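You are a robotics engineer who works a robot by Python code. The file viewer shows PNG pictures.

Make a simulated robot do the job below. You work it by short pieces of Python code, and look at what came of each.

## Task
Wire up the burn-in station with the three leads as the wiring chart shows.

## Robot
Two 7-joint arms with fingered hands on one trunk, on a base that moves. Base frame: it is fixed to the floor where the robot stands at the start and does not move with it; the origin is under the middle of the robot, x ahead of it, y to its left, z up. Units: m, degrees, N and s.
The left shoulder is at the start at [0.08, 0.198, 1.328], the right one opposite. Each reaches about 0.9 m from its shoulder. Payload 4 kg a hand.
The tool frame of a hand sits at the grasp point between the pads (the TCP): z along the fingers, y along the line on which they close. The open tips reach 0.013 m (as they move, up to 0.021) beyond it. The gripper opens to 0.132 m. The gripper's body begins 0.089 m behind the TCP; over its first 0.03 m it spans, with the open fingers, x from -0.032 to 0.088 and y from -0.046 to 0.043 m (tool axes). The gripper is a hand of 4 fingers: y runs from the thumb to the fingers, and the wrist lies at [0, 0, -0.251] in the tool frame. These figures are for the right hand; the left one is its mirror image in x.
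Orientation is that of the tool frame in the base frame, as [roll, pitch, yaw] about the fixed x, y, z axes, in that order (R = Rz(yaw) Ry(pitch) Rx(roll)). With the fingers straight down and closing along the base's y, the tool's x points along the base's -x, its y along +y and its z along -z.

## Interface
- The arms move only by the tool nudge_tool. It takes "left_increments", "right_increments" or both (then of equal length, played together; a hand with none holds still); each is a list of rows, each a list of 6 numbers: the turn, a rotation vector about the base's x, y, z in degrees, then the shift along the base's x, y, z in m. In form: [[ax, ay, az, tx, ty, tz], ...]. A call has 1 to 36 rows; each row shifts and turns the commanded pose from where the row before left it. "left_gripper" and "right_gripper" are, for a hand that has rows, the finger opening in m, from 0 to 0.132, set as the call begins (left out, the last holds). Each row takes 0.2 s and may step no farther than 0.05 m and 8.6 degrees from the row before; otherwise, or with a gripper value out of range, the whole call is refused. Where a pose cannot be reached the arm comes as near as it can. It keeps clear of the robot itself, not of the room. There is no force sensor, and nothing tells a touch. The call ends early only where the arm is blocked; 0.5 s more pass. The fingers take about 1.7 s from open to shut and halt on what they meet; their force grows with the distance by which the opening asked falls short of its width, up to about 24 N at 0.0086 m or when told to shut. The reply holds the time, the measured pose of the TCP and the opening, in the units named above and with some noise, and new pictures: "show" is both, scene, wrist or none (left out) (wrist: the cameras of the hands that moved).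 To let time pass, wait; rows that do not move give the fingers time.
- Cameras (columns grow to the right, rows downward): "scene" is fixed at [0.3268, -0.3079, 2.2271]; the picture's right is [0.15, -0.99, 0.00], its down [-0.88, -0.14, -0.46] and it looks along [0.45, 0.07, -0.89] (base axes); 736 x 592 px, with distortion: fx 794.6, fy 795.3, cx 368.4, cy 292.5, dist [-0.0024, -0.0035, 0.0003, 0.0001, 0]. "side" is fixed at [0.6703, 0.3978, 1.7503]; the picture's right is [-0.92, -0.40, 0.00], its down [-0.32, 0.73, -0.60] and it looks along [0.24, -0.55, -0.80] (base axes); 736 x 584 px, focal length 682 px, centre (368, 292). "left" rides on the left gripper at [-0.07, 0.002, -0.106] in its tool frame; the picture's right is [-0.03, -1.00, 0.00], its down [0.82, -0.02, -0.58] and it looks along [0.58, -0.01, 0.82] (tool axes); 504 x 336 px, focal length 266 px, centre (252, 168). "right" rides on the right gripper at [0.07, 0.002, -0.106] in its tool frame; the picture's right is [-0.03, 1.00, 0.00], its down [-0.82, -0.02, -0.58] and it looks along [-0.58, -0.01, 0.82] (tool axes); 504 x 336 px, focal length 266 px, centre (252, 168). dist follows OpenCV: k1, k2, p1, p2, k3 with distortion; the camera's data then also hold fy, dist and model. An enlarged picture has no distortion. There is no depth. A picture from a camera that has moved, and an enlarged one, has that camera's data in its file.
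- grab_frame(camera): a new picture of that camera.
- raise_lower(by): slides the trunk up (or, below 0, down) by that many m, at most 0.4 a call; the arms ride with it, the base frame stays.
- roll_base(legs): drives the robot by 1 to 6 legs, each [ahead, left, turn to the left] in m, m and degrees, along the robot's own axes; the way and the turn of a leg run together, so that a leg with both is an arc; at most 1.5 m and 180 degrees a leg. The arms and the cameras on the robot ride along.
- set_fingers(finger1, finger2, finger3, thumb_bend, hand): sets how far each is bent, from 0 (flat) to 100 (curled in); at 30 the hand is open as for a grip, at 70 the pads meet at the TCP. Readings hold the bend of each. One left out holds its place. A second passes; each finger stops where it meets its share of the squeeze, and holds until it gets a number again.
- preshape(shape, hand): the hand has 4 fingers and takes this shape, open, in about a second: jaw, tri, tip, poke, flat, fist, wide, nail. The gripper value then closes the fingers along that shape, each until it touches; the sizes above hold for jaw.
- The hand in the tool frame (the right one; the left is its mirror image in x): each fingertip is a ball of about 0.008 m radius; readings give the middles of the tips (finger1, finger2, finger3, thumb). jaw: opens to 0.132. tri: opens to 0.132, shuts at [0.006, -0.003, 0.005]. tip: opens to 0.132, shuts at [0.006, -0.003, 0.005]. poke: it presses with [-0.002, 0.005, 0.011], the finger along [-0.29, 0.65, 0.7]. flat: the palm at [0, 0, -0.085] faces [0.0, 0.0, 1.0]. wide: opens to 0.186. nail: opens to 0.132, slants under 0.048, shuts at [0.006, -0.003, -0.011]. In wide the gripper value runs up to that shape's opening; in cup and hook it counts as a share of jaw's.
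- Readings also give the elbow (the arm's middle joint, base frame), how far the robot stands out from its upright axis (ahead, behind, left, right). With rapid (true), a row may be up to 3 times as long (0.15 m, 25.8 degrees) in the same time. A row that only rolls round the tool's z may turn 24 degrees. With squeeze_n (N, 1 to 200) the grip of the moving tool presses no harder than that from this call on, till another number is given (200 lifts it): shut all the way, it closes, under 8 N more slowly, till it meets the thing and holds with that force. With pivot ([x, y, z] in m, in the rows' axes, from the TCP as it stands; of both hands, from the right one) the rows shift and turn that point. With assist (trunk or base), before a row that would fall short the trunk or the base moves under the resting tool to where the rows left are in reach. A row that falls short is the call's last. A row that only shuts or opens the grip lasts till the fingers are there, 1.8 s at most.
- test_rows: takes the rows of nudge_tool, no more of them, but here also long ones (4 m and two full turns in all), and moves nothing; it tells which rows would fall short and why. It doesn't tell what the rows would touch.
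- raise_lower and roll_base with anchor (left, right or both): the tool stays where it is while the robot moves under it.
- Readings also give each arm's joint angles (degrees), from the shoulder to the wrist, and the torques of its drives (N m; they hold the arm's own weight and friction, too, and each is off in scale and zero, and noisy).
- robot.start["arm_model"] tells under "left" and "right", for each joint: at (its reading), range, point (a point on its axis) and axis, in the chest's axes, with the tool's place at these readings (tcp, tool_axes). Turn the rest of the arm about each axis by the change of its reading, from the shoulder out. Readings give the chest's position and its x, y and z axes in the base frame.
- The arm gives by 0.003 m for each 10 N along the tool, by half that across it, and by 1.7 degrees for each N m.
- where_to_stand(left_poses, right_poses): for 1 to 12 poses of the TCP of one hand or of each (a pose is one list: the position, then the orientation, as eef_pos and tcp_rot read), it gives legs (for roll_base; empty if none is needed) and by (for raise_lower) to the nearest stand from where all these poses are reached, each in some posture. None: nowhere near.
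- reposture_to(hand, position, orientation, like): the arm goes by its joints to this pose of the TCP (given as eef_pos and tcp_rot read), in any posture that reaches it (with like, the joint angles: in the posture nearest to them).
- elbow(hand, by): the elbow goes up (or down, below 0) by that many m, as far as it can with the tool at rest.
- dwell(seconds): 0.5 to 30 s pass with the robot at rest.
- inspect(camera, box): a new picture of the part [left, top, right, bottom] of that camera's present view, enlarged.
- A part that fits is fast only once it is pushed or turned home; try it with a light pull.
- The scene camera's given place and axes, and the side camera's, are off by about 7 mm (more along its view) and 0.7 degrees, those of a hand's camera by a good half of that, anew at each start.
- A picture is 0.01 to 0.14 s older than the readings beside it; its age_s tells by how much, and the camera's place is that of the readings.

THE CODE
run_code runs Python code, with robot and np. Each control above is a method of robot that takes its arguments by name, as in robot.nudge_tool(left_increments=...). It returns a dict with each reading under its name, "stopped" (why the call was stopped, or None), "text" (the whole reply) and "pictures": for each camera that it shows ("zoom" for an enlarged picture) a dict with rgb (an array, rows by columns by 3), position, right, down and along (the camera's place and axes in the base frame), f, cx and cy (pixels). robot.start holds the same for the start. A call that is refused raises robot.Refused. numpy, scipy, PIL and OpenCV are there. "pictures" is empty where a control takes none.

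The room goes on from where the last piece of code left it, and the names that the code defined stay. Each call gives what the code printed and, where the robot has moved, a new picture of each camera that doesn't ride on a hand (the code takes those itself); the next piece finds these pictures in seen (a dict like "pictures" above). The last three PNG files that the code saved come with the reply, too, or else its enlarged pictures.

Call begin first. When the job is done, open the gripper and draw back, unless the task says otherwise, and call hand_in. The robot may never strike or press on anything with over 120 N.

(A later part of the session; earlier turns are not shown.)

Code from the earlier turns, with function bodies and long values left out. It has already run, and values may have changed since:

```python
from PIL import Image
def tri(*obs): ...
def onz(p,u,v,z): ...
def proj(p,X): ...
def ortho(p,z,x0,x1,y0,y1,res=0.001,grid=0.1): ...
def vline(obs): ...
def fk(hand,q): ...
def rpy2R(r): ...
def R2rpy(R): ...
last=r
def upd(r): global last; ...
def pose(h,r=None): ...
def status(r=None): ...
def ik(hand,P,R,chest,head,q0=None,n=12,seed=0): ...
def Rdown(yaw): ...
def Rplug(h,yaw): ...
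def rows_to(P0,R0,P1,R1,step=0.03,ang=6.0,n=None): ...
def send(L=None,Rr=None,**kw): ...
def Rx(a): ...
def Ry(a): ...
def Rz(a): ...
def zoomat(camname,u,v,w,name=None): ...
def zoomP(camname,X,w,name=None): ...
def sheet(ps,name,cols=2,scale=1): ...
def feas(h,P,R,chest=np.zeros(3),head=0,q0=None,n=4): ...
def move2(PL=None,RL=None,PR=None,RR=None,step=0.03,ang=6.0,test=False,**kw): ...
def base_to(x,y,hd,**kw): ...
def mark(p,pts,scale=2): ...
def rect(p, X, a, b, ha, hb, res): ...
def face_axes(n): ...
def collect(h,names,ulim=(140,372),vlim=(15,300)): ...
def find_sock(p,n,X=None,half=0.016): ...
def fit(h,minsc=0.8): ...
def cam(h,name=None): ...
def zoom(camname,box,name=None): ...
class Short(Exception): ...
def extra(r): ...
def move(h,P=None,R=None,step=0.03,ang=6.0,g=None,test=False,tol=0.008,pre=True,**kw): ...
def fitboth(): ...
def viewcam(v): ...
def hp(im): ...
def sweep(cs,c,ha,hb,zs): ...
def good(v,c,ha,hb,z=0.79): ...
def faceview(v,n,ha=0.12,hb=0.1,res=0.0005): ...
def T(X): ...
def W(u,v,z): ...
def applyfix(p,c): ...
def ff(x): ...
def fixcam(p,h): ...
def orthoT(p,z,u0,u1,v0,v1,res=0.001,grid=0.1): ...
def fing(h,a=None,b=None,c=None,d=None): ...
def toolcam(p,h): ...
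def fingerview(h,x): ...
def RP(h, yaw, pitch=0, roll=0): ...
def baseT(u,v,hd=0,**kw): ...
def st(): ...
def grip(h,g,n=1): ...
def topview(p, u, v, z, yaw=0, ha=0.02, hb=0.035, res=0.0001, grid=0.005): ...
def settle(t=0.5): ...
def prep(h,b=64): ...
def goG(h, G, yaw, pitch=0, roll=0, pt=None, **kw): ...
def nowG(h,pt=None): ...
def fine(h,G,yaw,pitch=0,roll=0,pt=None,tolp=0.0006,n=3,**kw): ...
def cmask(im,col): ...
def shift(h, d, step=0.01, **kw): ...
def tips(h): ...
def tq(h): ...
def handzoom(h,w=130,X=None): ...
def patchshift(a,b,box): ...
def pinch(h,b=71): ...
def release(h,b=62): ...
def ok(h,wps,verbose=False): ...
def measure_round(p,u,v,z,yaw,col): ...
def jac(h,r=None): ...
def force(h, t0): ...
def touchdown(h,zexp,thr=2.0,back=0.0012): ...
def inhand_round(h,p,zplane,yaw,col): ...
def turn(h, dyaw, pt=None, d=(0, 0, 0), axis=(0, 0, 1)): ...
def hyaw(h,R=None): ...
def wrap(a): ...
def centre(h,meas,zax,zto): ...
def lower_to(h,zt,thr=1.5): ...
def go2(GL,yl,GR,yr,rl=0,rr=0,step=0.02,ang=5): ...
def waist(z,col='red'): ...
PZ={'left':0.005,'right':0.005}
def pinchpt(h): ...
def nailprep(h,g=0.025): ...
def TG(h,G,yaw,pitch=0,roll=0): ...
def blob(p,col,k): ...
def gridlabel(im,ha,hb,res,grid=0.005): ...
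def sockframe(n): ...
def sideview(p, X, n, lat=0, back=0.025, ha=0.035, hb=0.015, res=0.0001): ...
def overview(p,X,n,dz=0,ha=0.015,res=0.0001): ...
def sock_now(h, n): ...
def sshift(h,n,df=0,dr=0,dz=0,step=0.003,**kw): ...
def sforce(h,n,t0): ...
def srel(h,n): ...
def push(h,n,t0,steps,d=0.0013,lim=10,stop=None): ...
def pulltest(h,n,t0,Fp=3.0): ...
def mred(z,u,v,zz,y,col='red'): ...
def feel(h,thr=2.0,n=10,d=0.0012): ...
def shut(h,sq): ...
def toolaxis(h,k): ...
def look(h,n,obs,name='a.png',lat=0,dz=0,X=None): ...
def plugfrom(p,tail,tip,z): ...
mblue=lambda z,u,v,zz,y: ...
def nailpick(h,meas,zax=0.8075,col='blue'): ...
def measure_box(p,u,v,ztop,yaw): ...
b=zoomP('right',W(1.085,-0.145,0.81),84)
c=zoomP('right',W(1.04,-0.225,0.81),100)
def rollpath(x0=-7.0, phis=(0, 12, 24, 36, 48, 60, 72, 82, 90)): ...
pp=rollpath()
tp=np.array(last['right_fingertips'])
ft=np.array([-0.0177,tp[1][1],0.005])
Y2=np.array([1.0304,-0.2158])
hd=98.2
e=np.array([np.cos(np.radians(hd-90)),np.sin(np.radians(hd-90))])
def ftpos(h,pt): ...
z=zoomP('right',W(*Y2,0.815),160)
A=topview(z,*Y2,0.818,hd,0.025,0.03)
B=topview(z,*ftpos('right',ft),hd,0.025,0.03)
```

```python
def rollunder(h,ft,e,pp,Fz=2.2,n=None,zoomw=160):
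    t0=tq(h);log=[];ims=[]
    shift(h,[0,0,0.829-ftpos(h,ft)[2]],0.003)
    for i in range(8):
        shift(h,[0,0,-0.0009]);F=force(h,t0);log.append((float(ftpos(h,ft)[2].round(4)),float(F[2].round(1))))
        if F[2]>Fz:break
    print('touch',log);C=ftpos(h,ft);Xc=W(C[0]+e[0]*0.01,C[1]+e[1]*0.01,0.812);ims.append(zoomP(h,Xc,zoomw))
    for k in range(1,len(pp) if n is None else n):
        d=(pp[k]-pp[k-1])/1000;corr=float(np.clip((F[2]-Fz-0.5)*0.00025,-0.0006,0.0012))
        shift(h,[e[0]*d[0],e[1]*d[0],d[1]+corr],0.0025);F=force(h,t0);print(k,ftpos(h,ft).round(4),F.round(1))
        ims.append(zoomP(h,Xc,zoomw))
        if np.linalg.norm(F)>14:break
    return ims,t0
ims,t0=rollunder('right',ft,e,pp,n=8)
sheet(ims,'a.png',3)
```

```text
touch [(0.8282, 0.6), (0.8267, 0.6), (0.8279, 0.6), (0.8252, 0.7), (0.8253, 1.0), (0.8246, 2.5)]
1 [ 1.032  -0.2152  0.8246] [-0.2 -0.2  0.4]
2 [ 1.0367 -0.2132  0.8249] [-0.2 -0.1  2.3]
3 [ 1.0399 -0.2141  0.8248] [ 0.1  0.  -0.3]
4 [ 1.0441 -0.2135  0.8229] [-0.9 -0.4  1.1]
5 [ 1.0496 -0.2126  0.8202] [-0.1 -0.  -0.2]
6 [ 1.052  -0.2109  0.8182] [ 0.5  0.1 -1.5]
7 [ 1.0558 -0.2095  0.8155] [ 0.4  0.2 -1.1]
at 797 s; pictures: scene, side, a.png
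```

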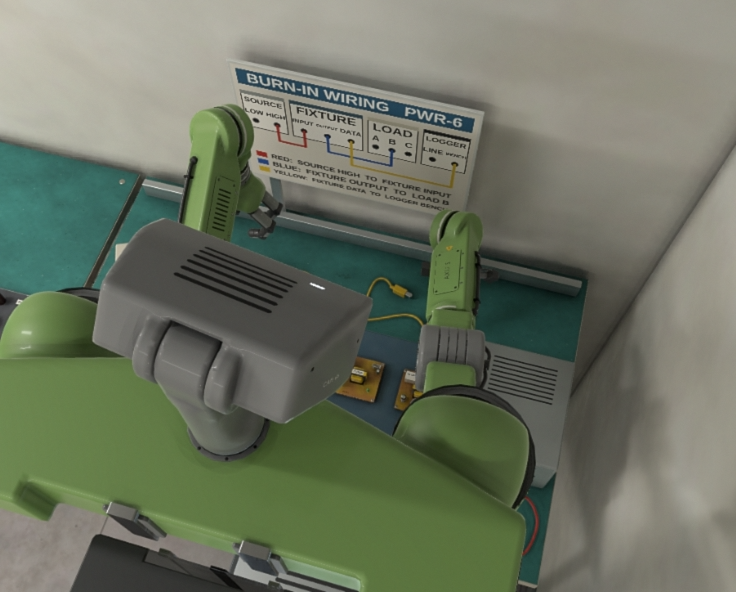

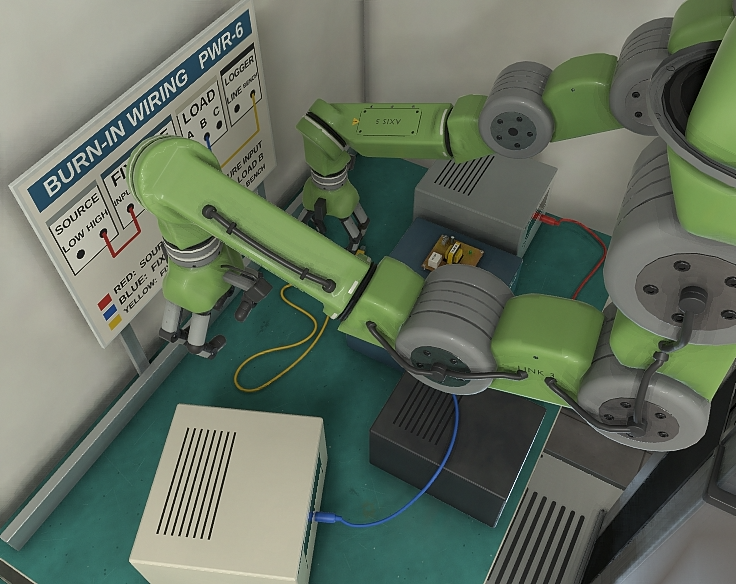

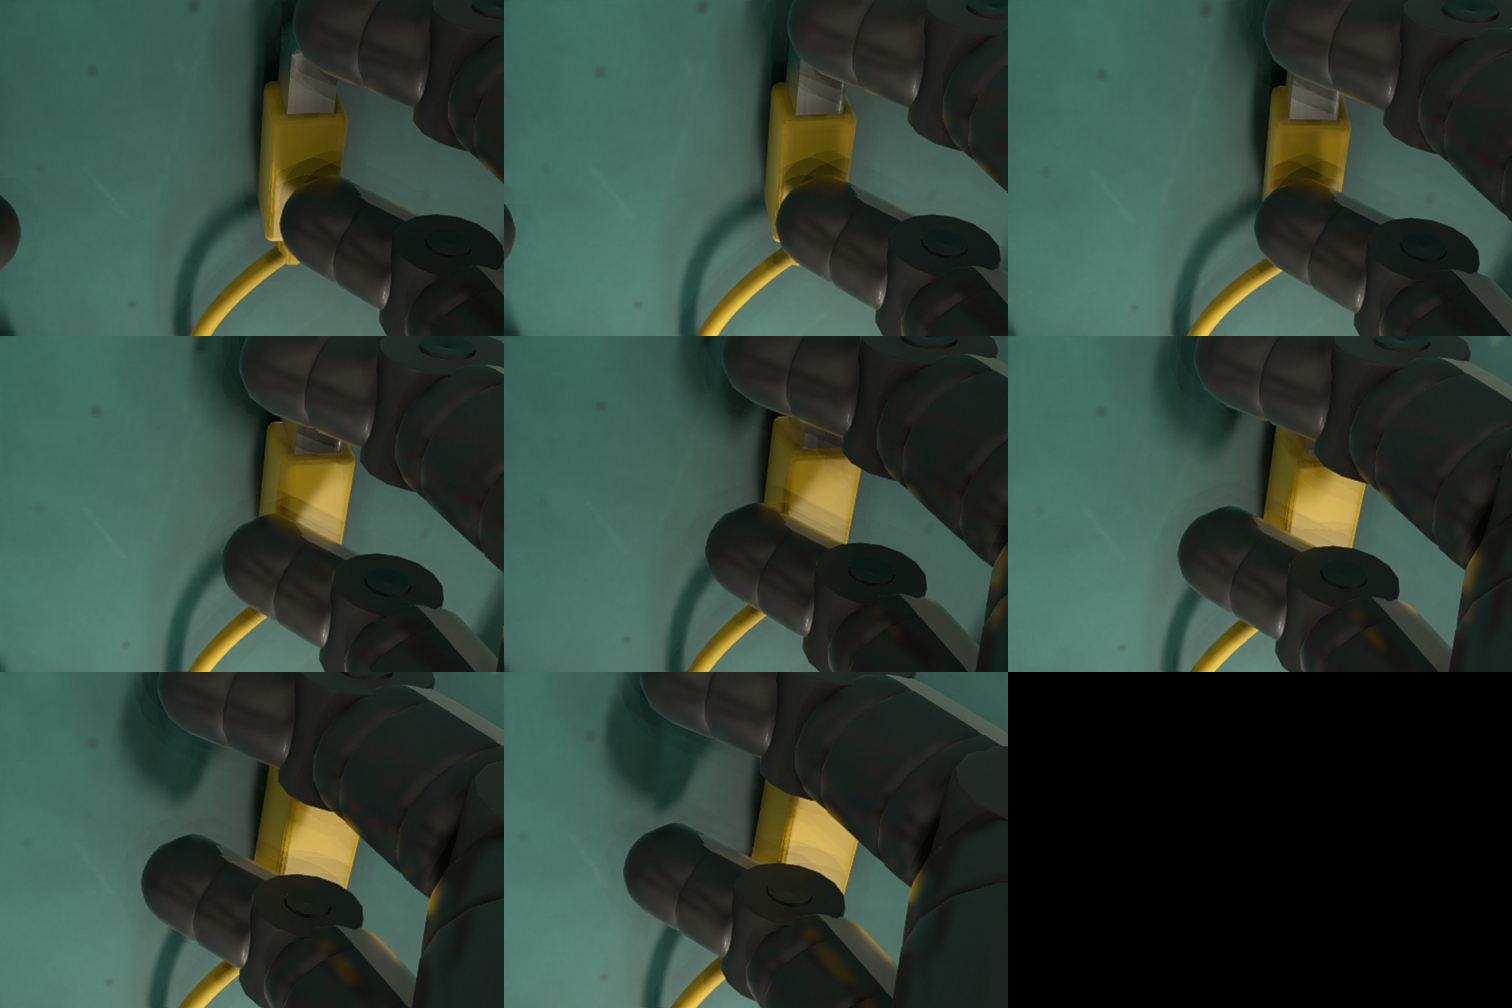

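```python
shift('right',[0,0,0.025],0.006)
goG('right',[*(Y2+e*0.0),0.845],hd,pt=ft,step=0.01);settle(0.5)
z=zoomP('right',W(*Y2,0.815),160);print(ftpos('right',ft),last['right_fingertips'])
A=topview(z,*Y2,0.818,hd,0.025,0.03)
Image.fromarray(A).save('b.png');sheet([cam('right'),z],'a.png',2)
```

```text
[ 1.0273 -0.2146  0.8449] [[0.0187, 0.0297, 0.0051], [-0.0177, 0.0305, 0.0058], [-0.0188, -0.0299, 0.0058], [0.0181, -0.031, 0.005]]
at 800 s; pictures: scene, side, b.png, a.png
```

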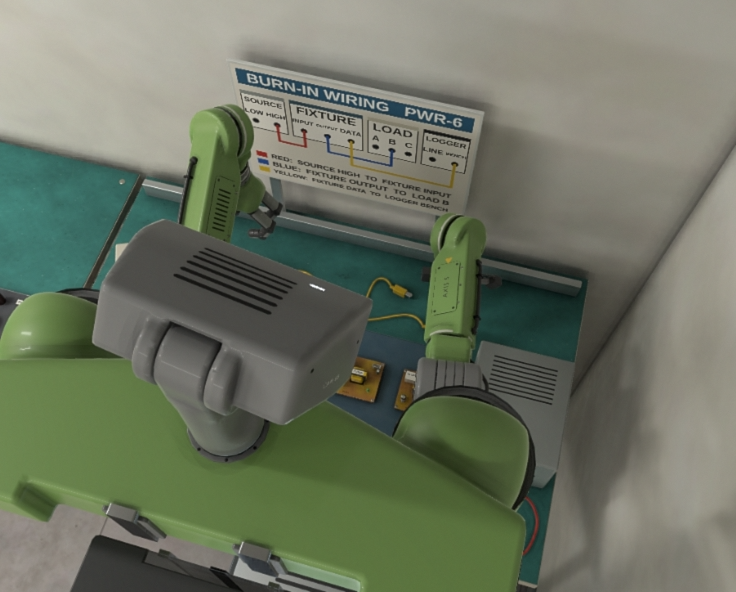

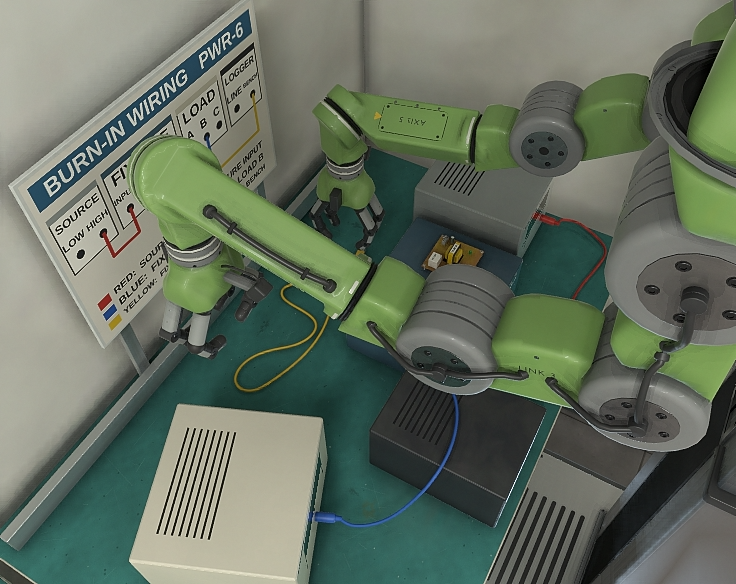

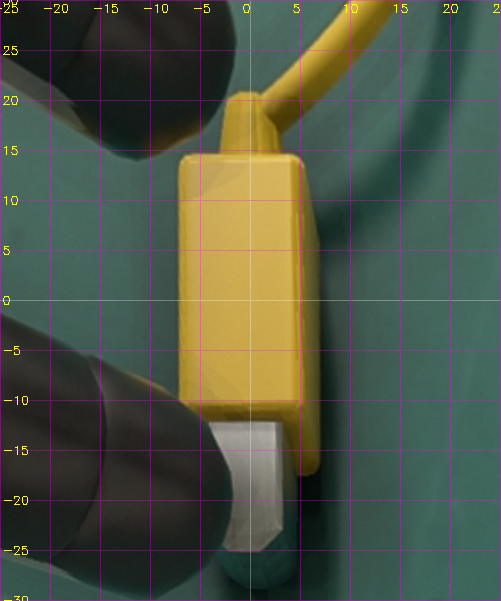

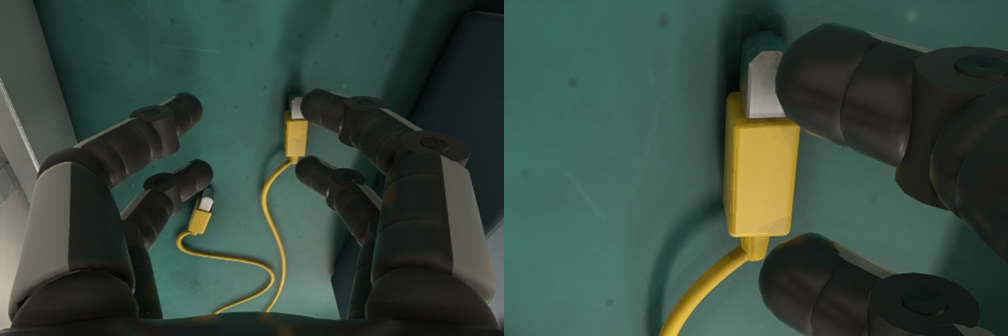

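```python
fwd=np.array([-e[1],e[0]])
C=Y2+e*(-0.001)+fwd*0.001
goG('right',[*C,0.832],hd,pt=ft,step=0.005);settle(0.5);print(ftpos('right',ft))
t0=tq('right');Xc=W(*(C+e*0.008),0.812)
for i in range(14):
    shift('right',[0,0,-0.001]);F=force('right',t0);print(ftpos('right',ft).round(4),F.round(1),last['right_fingertips'][1])
    if F[2]>4.5:break
ims=[zoomP('right',Xc,160)]
for k in range(3):
    shift('right',[*(e*0.0035),0.0002],0.002);F=force('right',t0);print('drag',ftpos('right',ft).round(4),F.round(1),last['right_fingertips'][1]);ims.append(zoomP('right',Xc,160))
    if np.linalg.norm(F)>14:break
sheet(ims,'a.png',2)
```

```text
[ 1.0322 -0.2166  0.8335]
[ 1.0308 -0.216   0.8313] [-0.5 -0.1  0.5] [-0.0177, 0.0305, 0.0058]
[ 1.033  -0.2168  0.8316] [ 0.3  0.1 -0.5] [-0.0177, 0.0305, 0.0058]
[ 1.0321 -0.2166  0.8303] [-0.4 -0.2  0.4] [-0.0177, 0.0305, 0.0058]
[ 1.0325 -0.2156  0.8291] [-0.4 -0.2  0.6] [-0.0177, 0.0305, 0.0058]
[ 1.0314 -0.216   0.8288] [-0.5 -0.3  0.8] [-0.0177, 0.0305, 0.0058]
[ 1.0298 -0.2149  0.8288] [-0.3 -0.1  0.1] [-0.0177, 0.0305, 0.0058]
[ 1.0311 -0.2164  0.8257] [-0.1 -0.   0.3] [-0.0177, 0.0305, 0.0058]
[ 1.0312 -0.2161  0.8255] [-0.   0.4  1.6] [-0.0183, 0.0302, 0.0045]
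[ 1.0311 -0.2159  0.8235] [-0.6 -0.5  1.6] [-0.0183, 0.0302, 0.0045]
[ 1.0307 -0.2159  0.8238] [0.5 0.1 2.1] [-0.0183, 0.0302, 0.0045]
[ 1.0306 -0.2164  0.8237] [-0.5 -1.   4.8] [-0.0183, 0.0302, 0.0045]
drag [ 1.0328 -0.2145  0.8244] [-0.8  0.1  4.3] [-0.0176, 0.032, 0.0052]
drag [ 1.0373 -0.2149  0.8265] [-1.4 -0.7  4.8] [-0.0185, 0.0316, 0.0052]
drag [ 1.0405 -0.214   0.8247] [0.8 0.3 1. ] [-0.0185, 0.03, 0.0048]
at 810 s; pictures: scene, side, a.png
```

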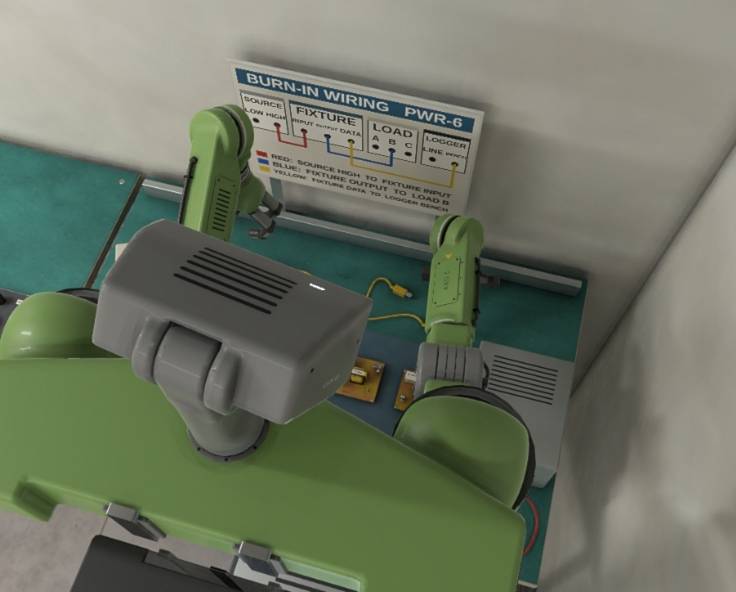

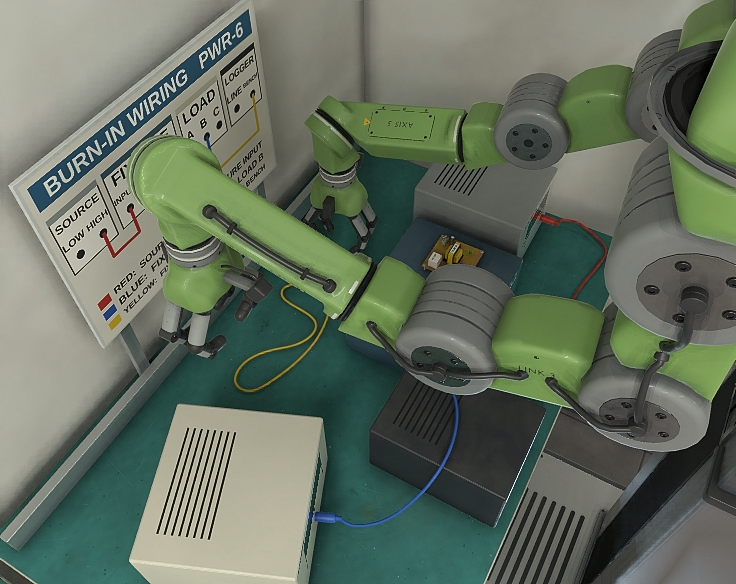

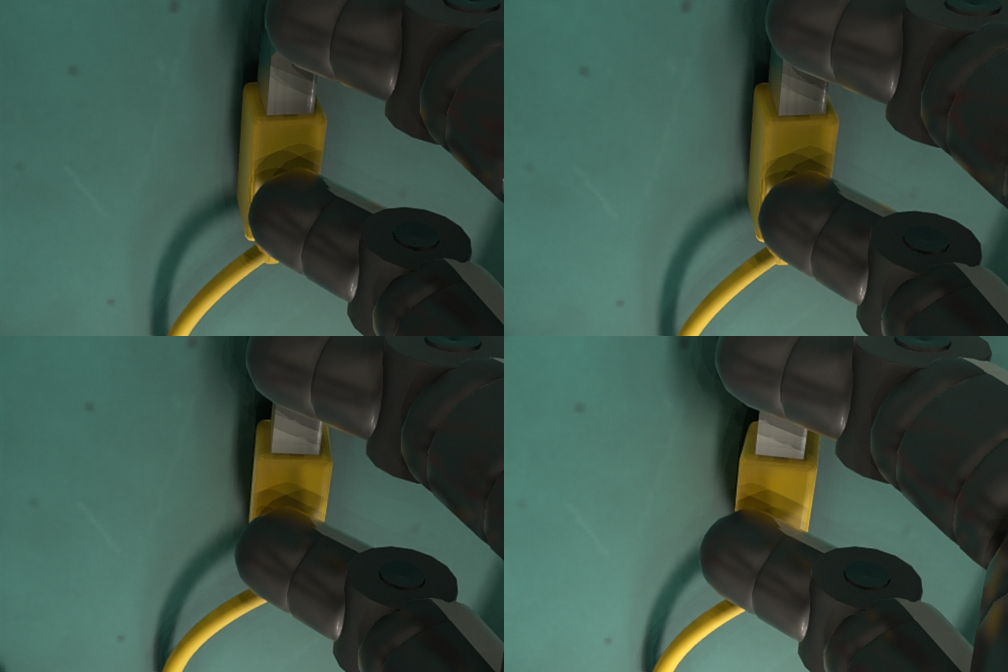

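```python
shift('right',[0,0,0.02],0.005);shift('right',[0,0,0.09],0.025)
prep('right',60);PZ['right']=0.005
H=np.array([1.02,-0.08,1.03])
RA=RP('right',90,15,-90);print(T(RA[:,2]).round(2),T(RA[:,0]).round(2))
PA=W(*H)-RA@pinchpt('right')
print(ok('right',[(W(1.02,-0.15,1.03),RP('right',90,15,-20)),(PA,RA)],True))
st()
```

```text
right [73.0, 60.0, 60.0, 95.0] [[0.0182, 0.0096, -0.0109], [-0.0176, 0.0241, 0.0061], [-0.0174, -0.0244, 0.0047], [0.017, -0.0101, -0.0113]]
[ 0.97  0.26 -0.  ] [ 0.26 -0.97 -0.  ]
every row is in reach
left T [1.0221 0.1425 1.0479] yaw 0.2 pitch -0.0 roll 0.1 bend [67.0, 66.0, 67.0, 51.0] q [6, -5, 70, 47, 121, 146, 26] elb [0.72 0.11 1.22]
right T [ 1.0729 -0.2247  0.9376] yaw 98.3 pitch -0.1 roll 0.1 bend [73.0, 60.0, 60.0, 95.0] q [-8, 13, 43, 40, 140, 118, -40] elb [ 0.77 -0.27  1.2 ]
base T [ 0.493  -0.1026] -0.1 chest z 1.4227 t 822.3
at 822 s; pictures: scene, side
```

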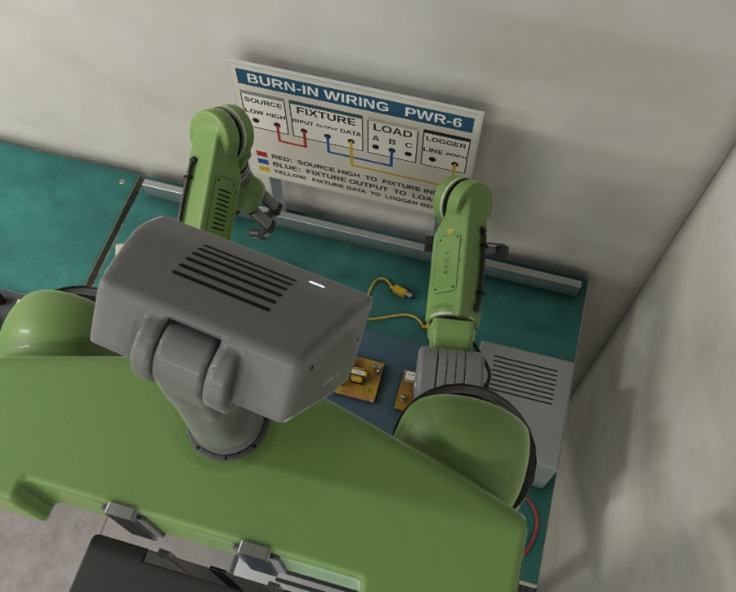

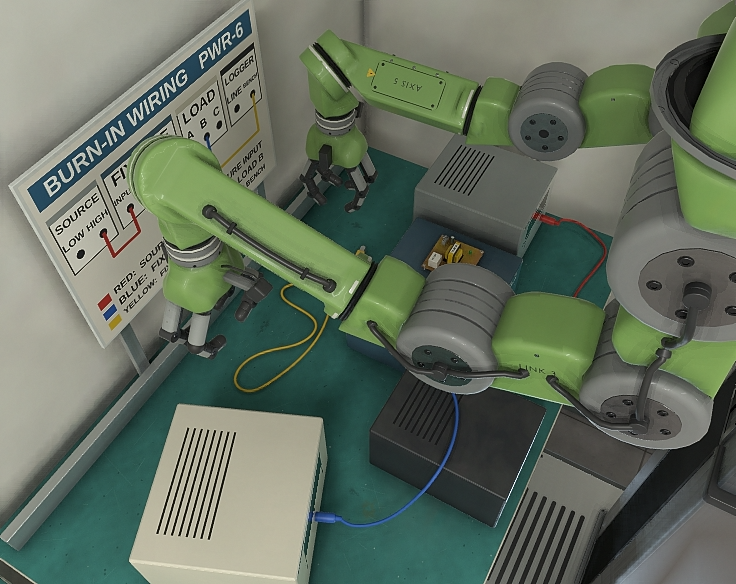

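```python
goG('right',[1.02,-0.13,1.04],90,15,-20,step=0.03,ang=7);st()
goG('right',[1.02,-0.10,1.05],90,15,-55,step=0.03,ang=7);st()
goG('right',[1.02,-0.08,1.05],90,15,-90,step=0.03,ang=7);st()
H=np.array([1.02,-0.08,1.05]);PZ['left']=-0.011
RB=RP('left',-90,0,0);GBp=H+np.array([0,0.025,0])
print(ok('left',[(W(1.02,0.06,1.10)-RB@pinchpt('left'),RB),(W(*(GBp+[0,0,0.05]))-RB@pinchpt('left'),RB),(W(*GBp)-RB@pinchpt('left'),RB)],True))
```

```text
left T [1.0228 0.1424 1.0475] yaw 0.2 pitch -0.0 roll 0.1 bend [67.0, 66.0, 67.0, 51.0] q [6, -5, 71, 47, 120, 147, 25] elb [0.73 0.11 1.22]
right T [ 1.0203 -0.1524  1.0402] yaw 89.4 pitch 14.9 roll -20.3 bend [73.0, 60.0, 60.0, 90.0] q [-13, -17, 56, 79, 151, 118, -26] elb [ 0.66 -0.28  1.15]
base T [ 0.493  -0.1026] -0.1 chest z 1.4216 t 823.8
left T [1.0225 0.1424 1.0477] yaw 0.2 pitch -0.0 roll 0.1 bend [67.0, 66.0, 67.0, 51.0] q [6, -5, 71, 47, 121, 147, 25] elb [0.73 0.11 1.22]
right T [ 1.02   -0.1171  1.0509] yaw 90.9 pitch 14.3 roll -54.9 bend [73.0, 60.0, 60.0, 57.0] q [-25, -30, 39, 102, 156, 65, 0] elb [ 0.55 -0.31  1.11]
base T [ 0.493  -0.1026] -0.1 chest z 1.4211 t 825.4
left T [1.0227 0.1426 1.0476] yaw 0.2 pitch -0.0 roll 0.1 bend [67.0, 66.0, 67.0, 51.0] q [6, -5, 71, 47, 121, 147, 25] elb [0.73 0.11 1.22]
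right T [ 1.0188 -0.0977  1.0482] yaw 60.1 pitch 45.0 roll -89.7 bend [73.0, 60.0, 60.0, 57.0] q [-33, -17, 1, 106, 84, 21, 86] elb [ 0.52 -0.33  1.09]
base T [ 0.493  -0.1026] -0.1 chest z 1.4211 t 827.1
every row is in reach
at 827 s; pictures: scene, side
```

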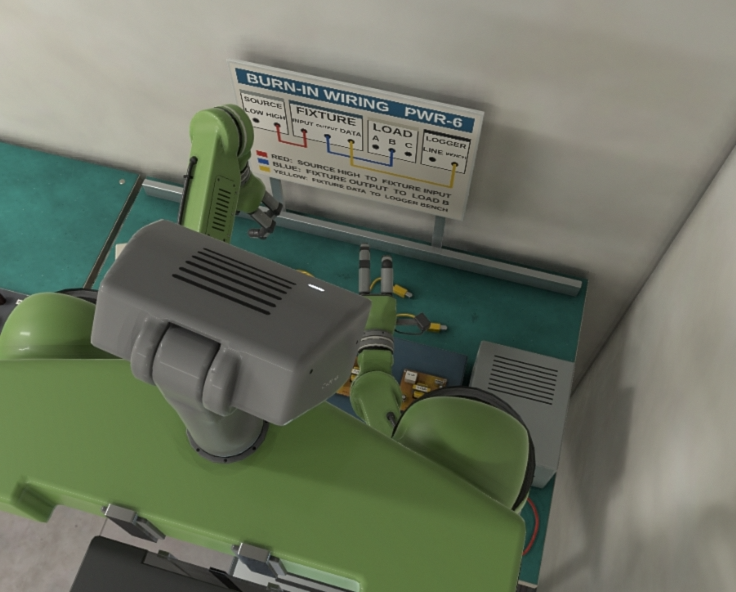

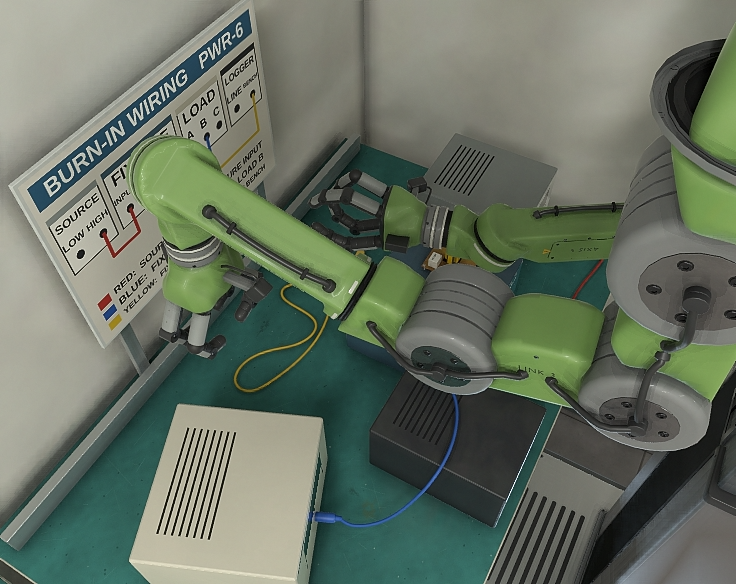

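```python
release('right',67)
goG('left',[1.02,0.08,1.09],-90,step=0.03,ang=8)
nailprep('left',0.032)
goG('left',GBp+[0,0.01,0.045],-90,step=0.02)
t0=tq('left');t1=tq('right')
goG('left',GBp+[0,0.01,0.0],-90,step=0.008);print(force('left',t0),force('right',t1))
goG('left',GBp,-90,step=0.003);settle(0.5);print(force('left',t0),force('right',t1));st()
print(nowG('left'),nowG('right'))
sheet([cam('left'),cam('right')],'a.png',2)
z=zoomP('side',W(*H),200);Image.fromarray(z['rgb']).save('b.png')
```

```text
release right [73.0, 67.0, 67.0, 57.0] [[-0.0175, 0.013, 0.0064], [-0.0178, -0.0135, 0.0063]]
left 0.0313 [[-0.0176, 0.0234, -0.0111], [0.0173, 0.0235, -0.0117], [0.0182, -0.0247, -0.0106], [-0.019, -0.0245, -0.0108]]
[ 0.3369 -0.0565 -0.461 ] [ 0.8139  0.1719 -0.1803]
[ 0.8309 -0.3166 -0.368 ] [-0.1386  0.0462  0.0819]
left T [ 1.0185 -0.0374  1.042 ] yaw -90.0 pitch 0.1 roll 0.0 bend [65.0, 65.0, 65.0, 50.0] q [-17, -3, 74, 37, 127, 138, -36] elb [0.73 0.05 1.23]
right T [ 1.0187 -0.0985  1.0492] yaw 60.1 pitch 45.0 roll -89.7 bend [73.0, 67.0, 67.0, 57.0] q [-34, -18, 2, 106, 85, 21, 85] elb [ 0.52 -0.34  1.09]
base T [ 0.493  -0.1026] -0.1 chest z 1.4198 t 841.2
[ 1.0185 -0.0554  1.053 ] [ 1.0188 -0.0798  1.0492]
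at 841 s; pictures: scene, side, a.png, b.png
```

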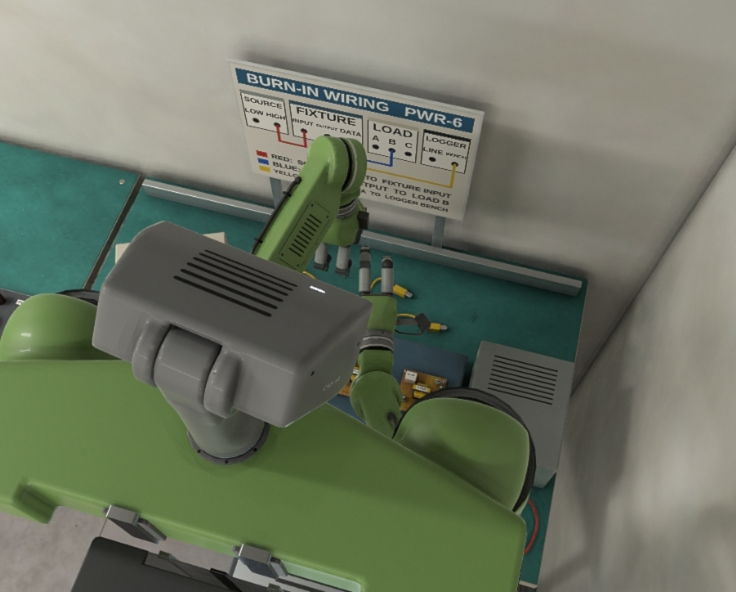

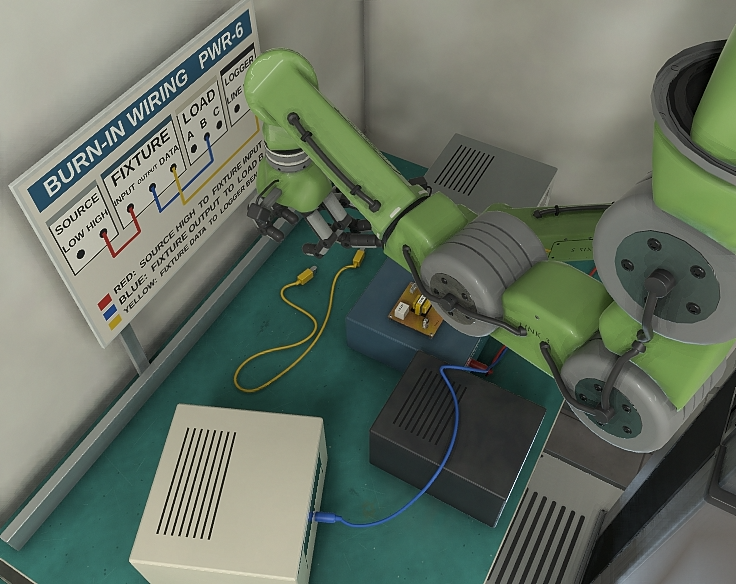

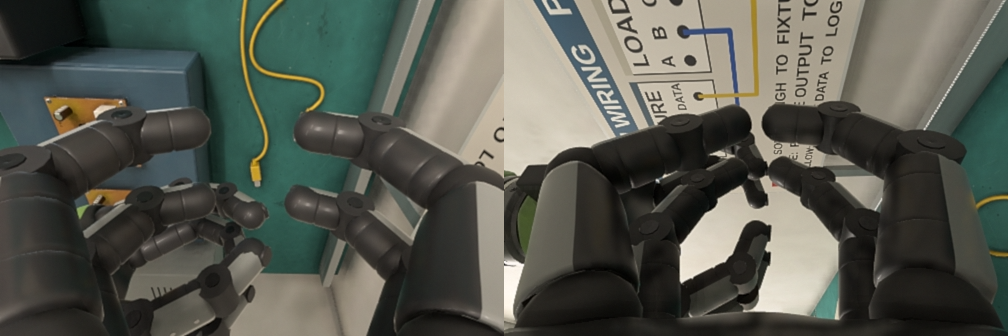

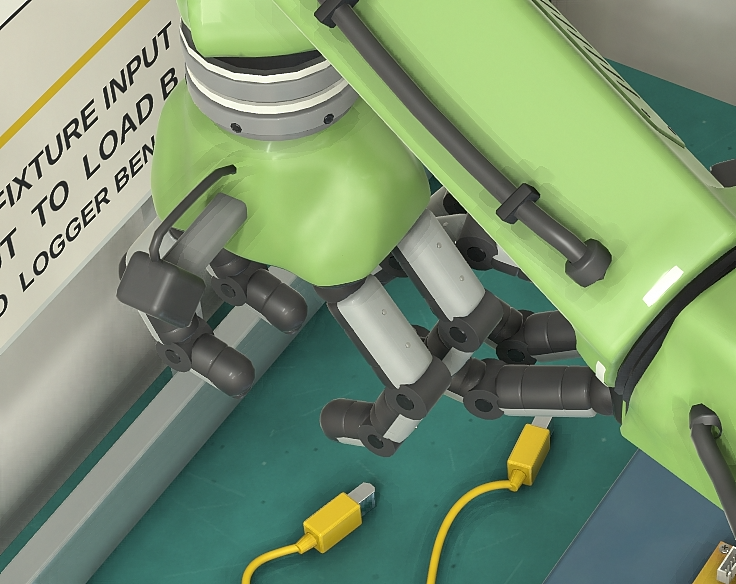

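```python
goG('left',GBp+[0,0.015,0.0],-90,step=0.005)
goG('left',[1.02,0.13,1.07],-90,step=0.03)
goG('right',[1.02,-0.10,1.05],90,15,-50,step=0.03,ang=7)
goG('right',[1.05,-0.14,1.0],85,15,-15,step=0.03,ang=7)
release('right',62)
G1=np.array([1.0859,-0.1534]);h1=76.5
goG('right',[*G1,0.90],h1,15,0,step=0.03,ang=7)
goG('right',[*G1,0.835],h1,15,0,step=0.015);settle(0.5);st()
def tipview(h,ztop=0.8155,w=130):
    z=handzoom(h,w);G=T(z['P']+z['R']@pinchpt(h))
    z=zoomP(h,W(G[0],G[1],(ztop+G[2])/2),w);G=T(z['P']+z['R']@pinchpt(h))
    print('G',G.round(4),round(hyaw(h),1));return topview(z,G[0],G[1],ztop,hyaw(h),0.02,0.036),z
A,z=tipview('right',w=160)
Image.fromarray(A).save('b.png');sheet([cam('right'),z],'a.png',2)
```

```text
release right [73.0, 62.0, 62.0, 57.0] [[-0.0182, 0.0209, 0.0062], [-0.0182, -0.0203, 0.0056]]
Traceback (most recent call last):
  File "code137", line 8, in <module>
    goG('right',[*G1,0.835],h1,15,0,step=0.015);settle(0.5);st()
    ~~~^^^^^^^^^^^^^^^^^^^^^^^^^^^^^^^^^^^^^^^^
  File "code31", line 12, in goG
    return move(h,W(*G)-R@pt,R,**kw)
  File "code22", line 11, in move
    if 'fall short' in t['text']: raise Short(t['text'])
                                  ^^^^^^^^^^^^^^^^^^^^^^
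Short: right hand would fall short: row 5 (row 5: joint 5 at its end (1 is at the shoulder); short by 0.008 m and 0.0 degrees; another posture of the arm reaches the last pose; with assist the robot looks for a place from which the rows are in reach)
right fingertips at the last pose, as now bent (base frame): [[1.042, -0.303, 0.841], [1.045, -0.262, 0.834], [1.085, -0.276, 0.834], [1.061, -0.309, 0.841]]
at 851 s; pictures: scene, side
```

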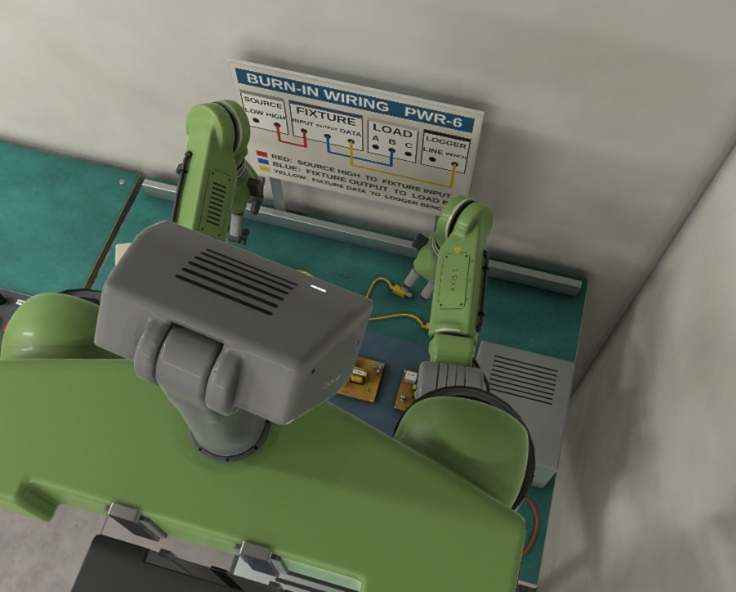

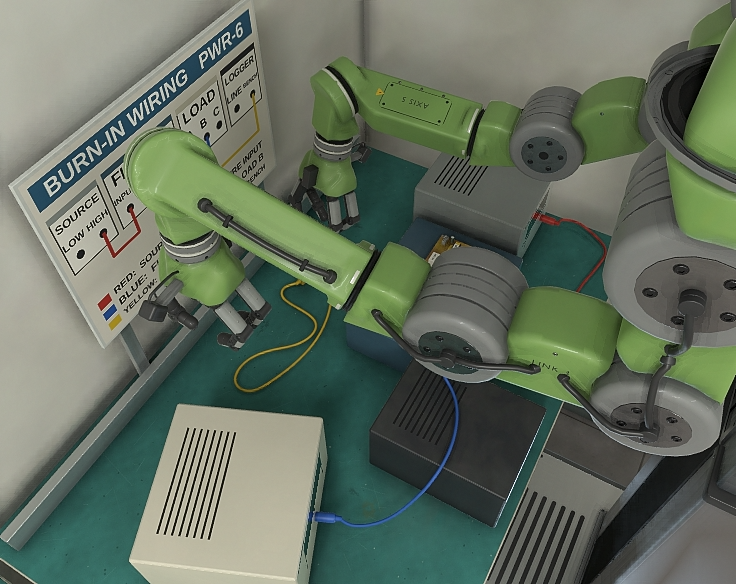

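```python
goG('right',[*G1,0.95],h1,12,0,step=0.02,ang=7)
upd(robot.raise_lower(by=-0.07));st()
R=RP('right',h1,12,0);print(ok('right',[(W(*G1,0.808)-R@pinchpt('right'),R)],True))
def tipview(h,ztop=0.8155,w=130):
    z=handzoom(h,w);G=T(z['P']+z['R']@pinchpt(h))
    z=zoomP(h,W(G[0],G[1],(ztop+G[2])/2),w);G=T(z['P']+z['R']@pinchpt(h))
    print('G',G.round(4),round(hyaw(h),1));return topview(z,G[0],G[1],ztop,hyaw(h),0.02,0.036),z
goG('right',[*G1,0.835],h1,12,0,step=0.015);settle(0.5);st()
A,z=tipview('right',w=160)
Image.fromarray(A).save('b.png');sheet([cam('right'),z],'a.png',2)
```

```text
left T [1.0193 0.1459 0.9901] yaw -89.8 pitch -0.4 roll -0.2 bend [65.0, 65.0, 65.0, 50.0] q [6, -8, 84, 34, 125, 141, -61] elb [0.72 0.11 1.18]
right T [ 1.0816 -0.1712  0.8797] yaw 76.4 pitch 12.0 roll -0.3 bend [73.0, 62.0, 62.0, 57.0] q [-9, 15, 34, 52, 151, 119, -16] elb [ 0.76 -0.27  1.1 ]
base T [ 0.493  -0.1026] -0.1 chest z 1.3469 t 853.5
every row is in reach
left T [1.0196 0.146  0.9897] yaw -89.8 pitch -0.4 roll -0.2 bend [65.0, 65.0, 65.0, 50.0] q [6, -8, 84, 34, 125, 141, -61] elb [0.72 0.11 1.18]
right T [ 1.0829 -0.1706  0.8361] yaw 76.5 pitch 12.0 roll 0.0 bend [73.0, 62.0, 62.0, 57.0] q [-9, 17, 28, 50, 156, 110, -13] elb [ 0.76 -0.27  1.09]
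base T [ 0.493  -0.1026] -0.1 chest z 1.3469 t 855.1
G [ 1.0848 -0.1509  0.8353] 76.5
at 855 s; pictures: scene, side, b.png, a.png
```

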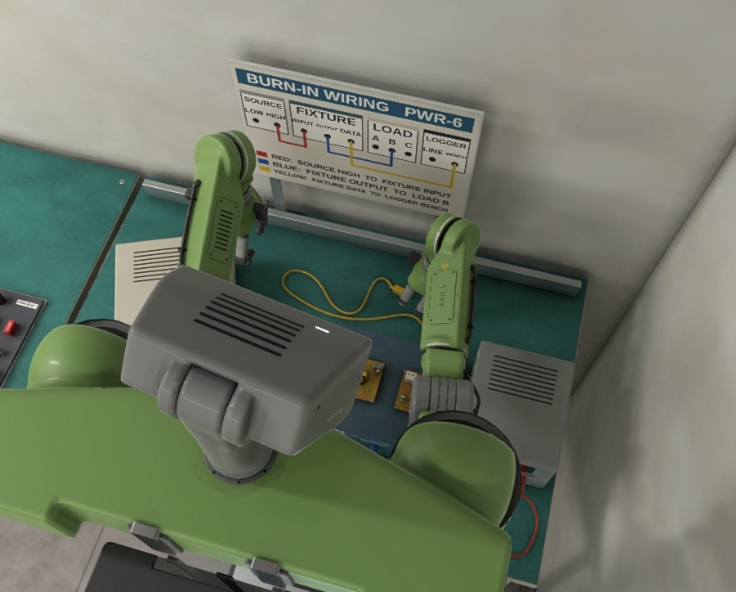

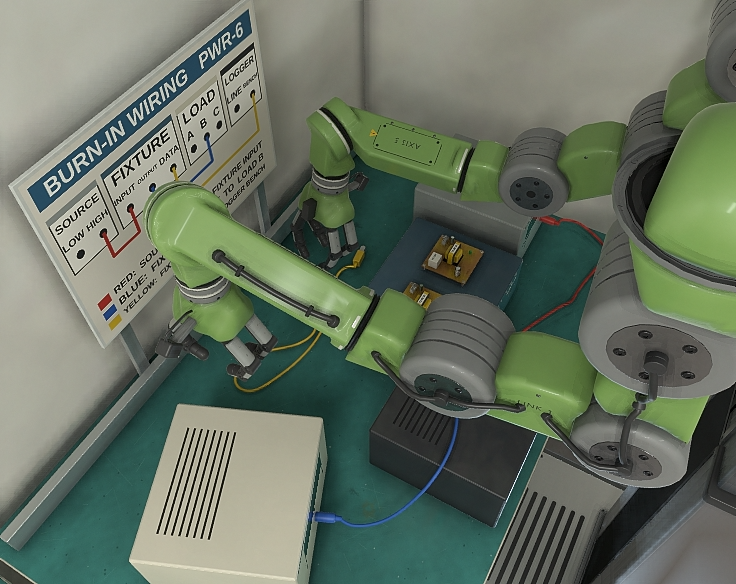

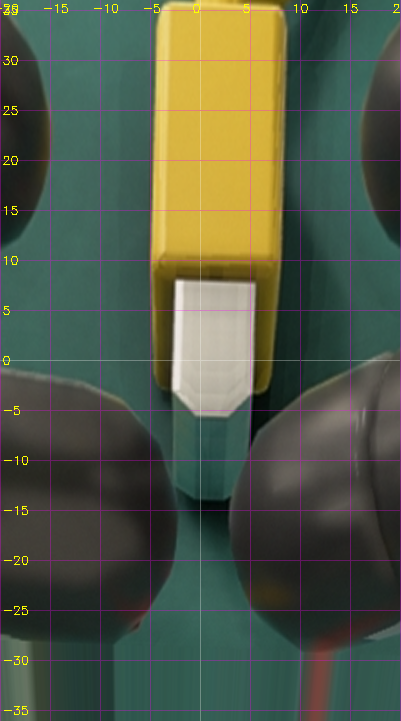

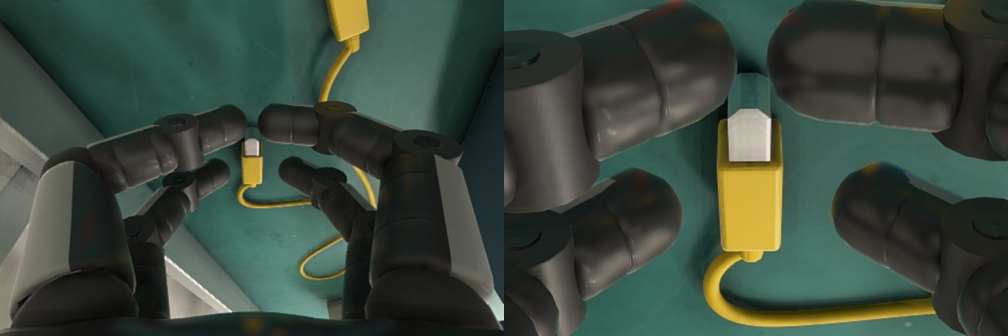

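```python
def hshift(h,ds,dr,dz,step=0.004):
    y=np.radians(hyaw(h));return shift(h,[ds*np.cos(y)+dr*np.sin(y),ds*np.sin(y)-dr*np.cos(y),dz],step)
goG('right',[1.0863,-0.1503,0.82],75.7,12,0,step=0.005)
goG('right',[1.0863,-0.1503,0.8105],75.7,12,0,step=0.003);settle(0.5)
A,z=tipview('right',0.8155,w=130);B=topview(z,*nowG('right')[:2],nowG('right')[2],hyaw('right'),0.02,0.036)
Image.fromarray(np.hstack([A,B])).save('b.png')
```

```text
G [ 1.0839 -0.1511  0.8102] 75.6
at 858 s; pictures: scene, side, b.png
```

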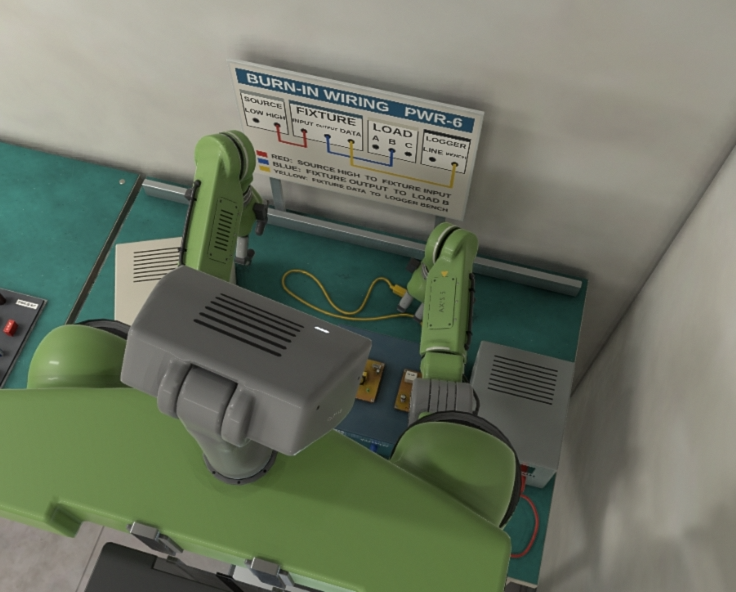

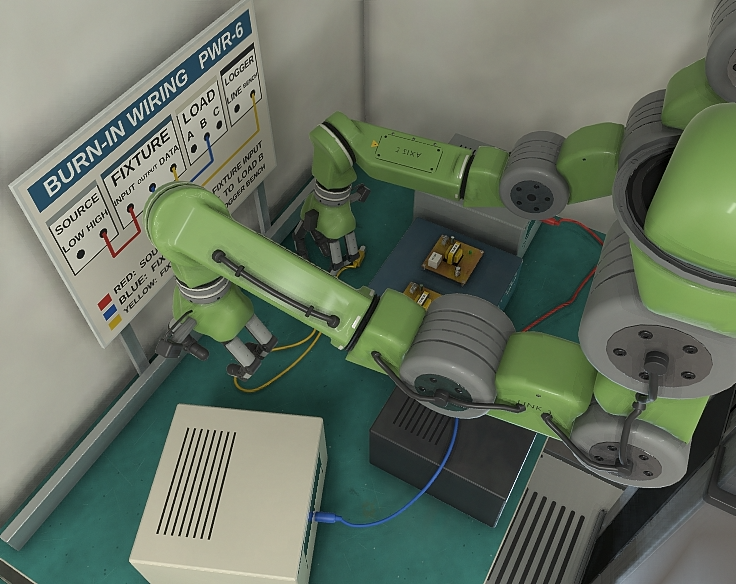

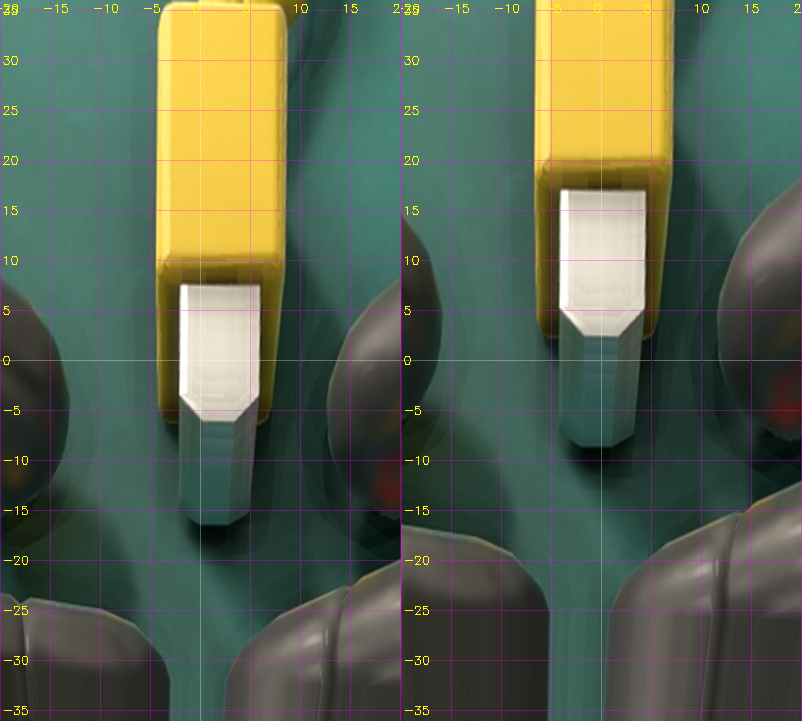

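```python
hshift('right',0.0004,0.0021,0);settle(0.5)
A,z=tipview('right',0.8155,w=130)
pinch('right',72)
B,z2=tipview('right',0.8155,w=130)
shift('right',[0,0,0.02],0.005);settle(0.5)
C,z3=tipview('right',nowG('right')[2]+0.005,w=130)
Image.fromarray(np.hstack([A,B,C])).save('b.png');sheet([z2,z3],'a.png',2)
```

```text
G [ 1.0857 -0.1509  0.811 ] 75.6
pinch right [73.0, 69.0, 69.0, 57.0] [[-0.0191, 0.0095, 0.0047], [-0.0175, -0.0105, 0.0049]] [ 0.59 14.79 11.04  5.72  0.25  0.03 -0.02]
G [ 1.0857 -0.1508  0.8115] 75.6
G [ 1.0858 -0.1492  0.8285] 75.6
at 863 s; pictures: scene, side, b.png, a.png
```

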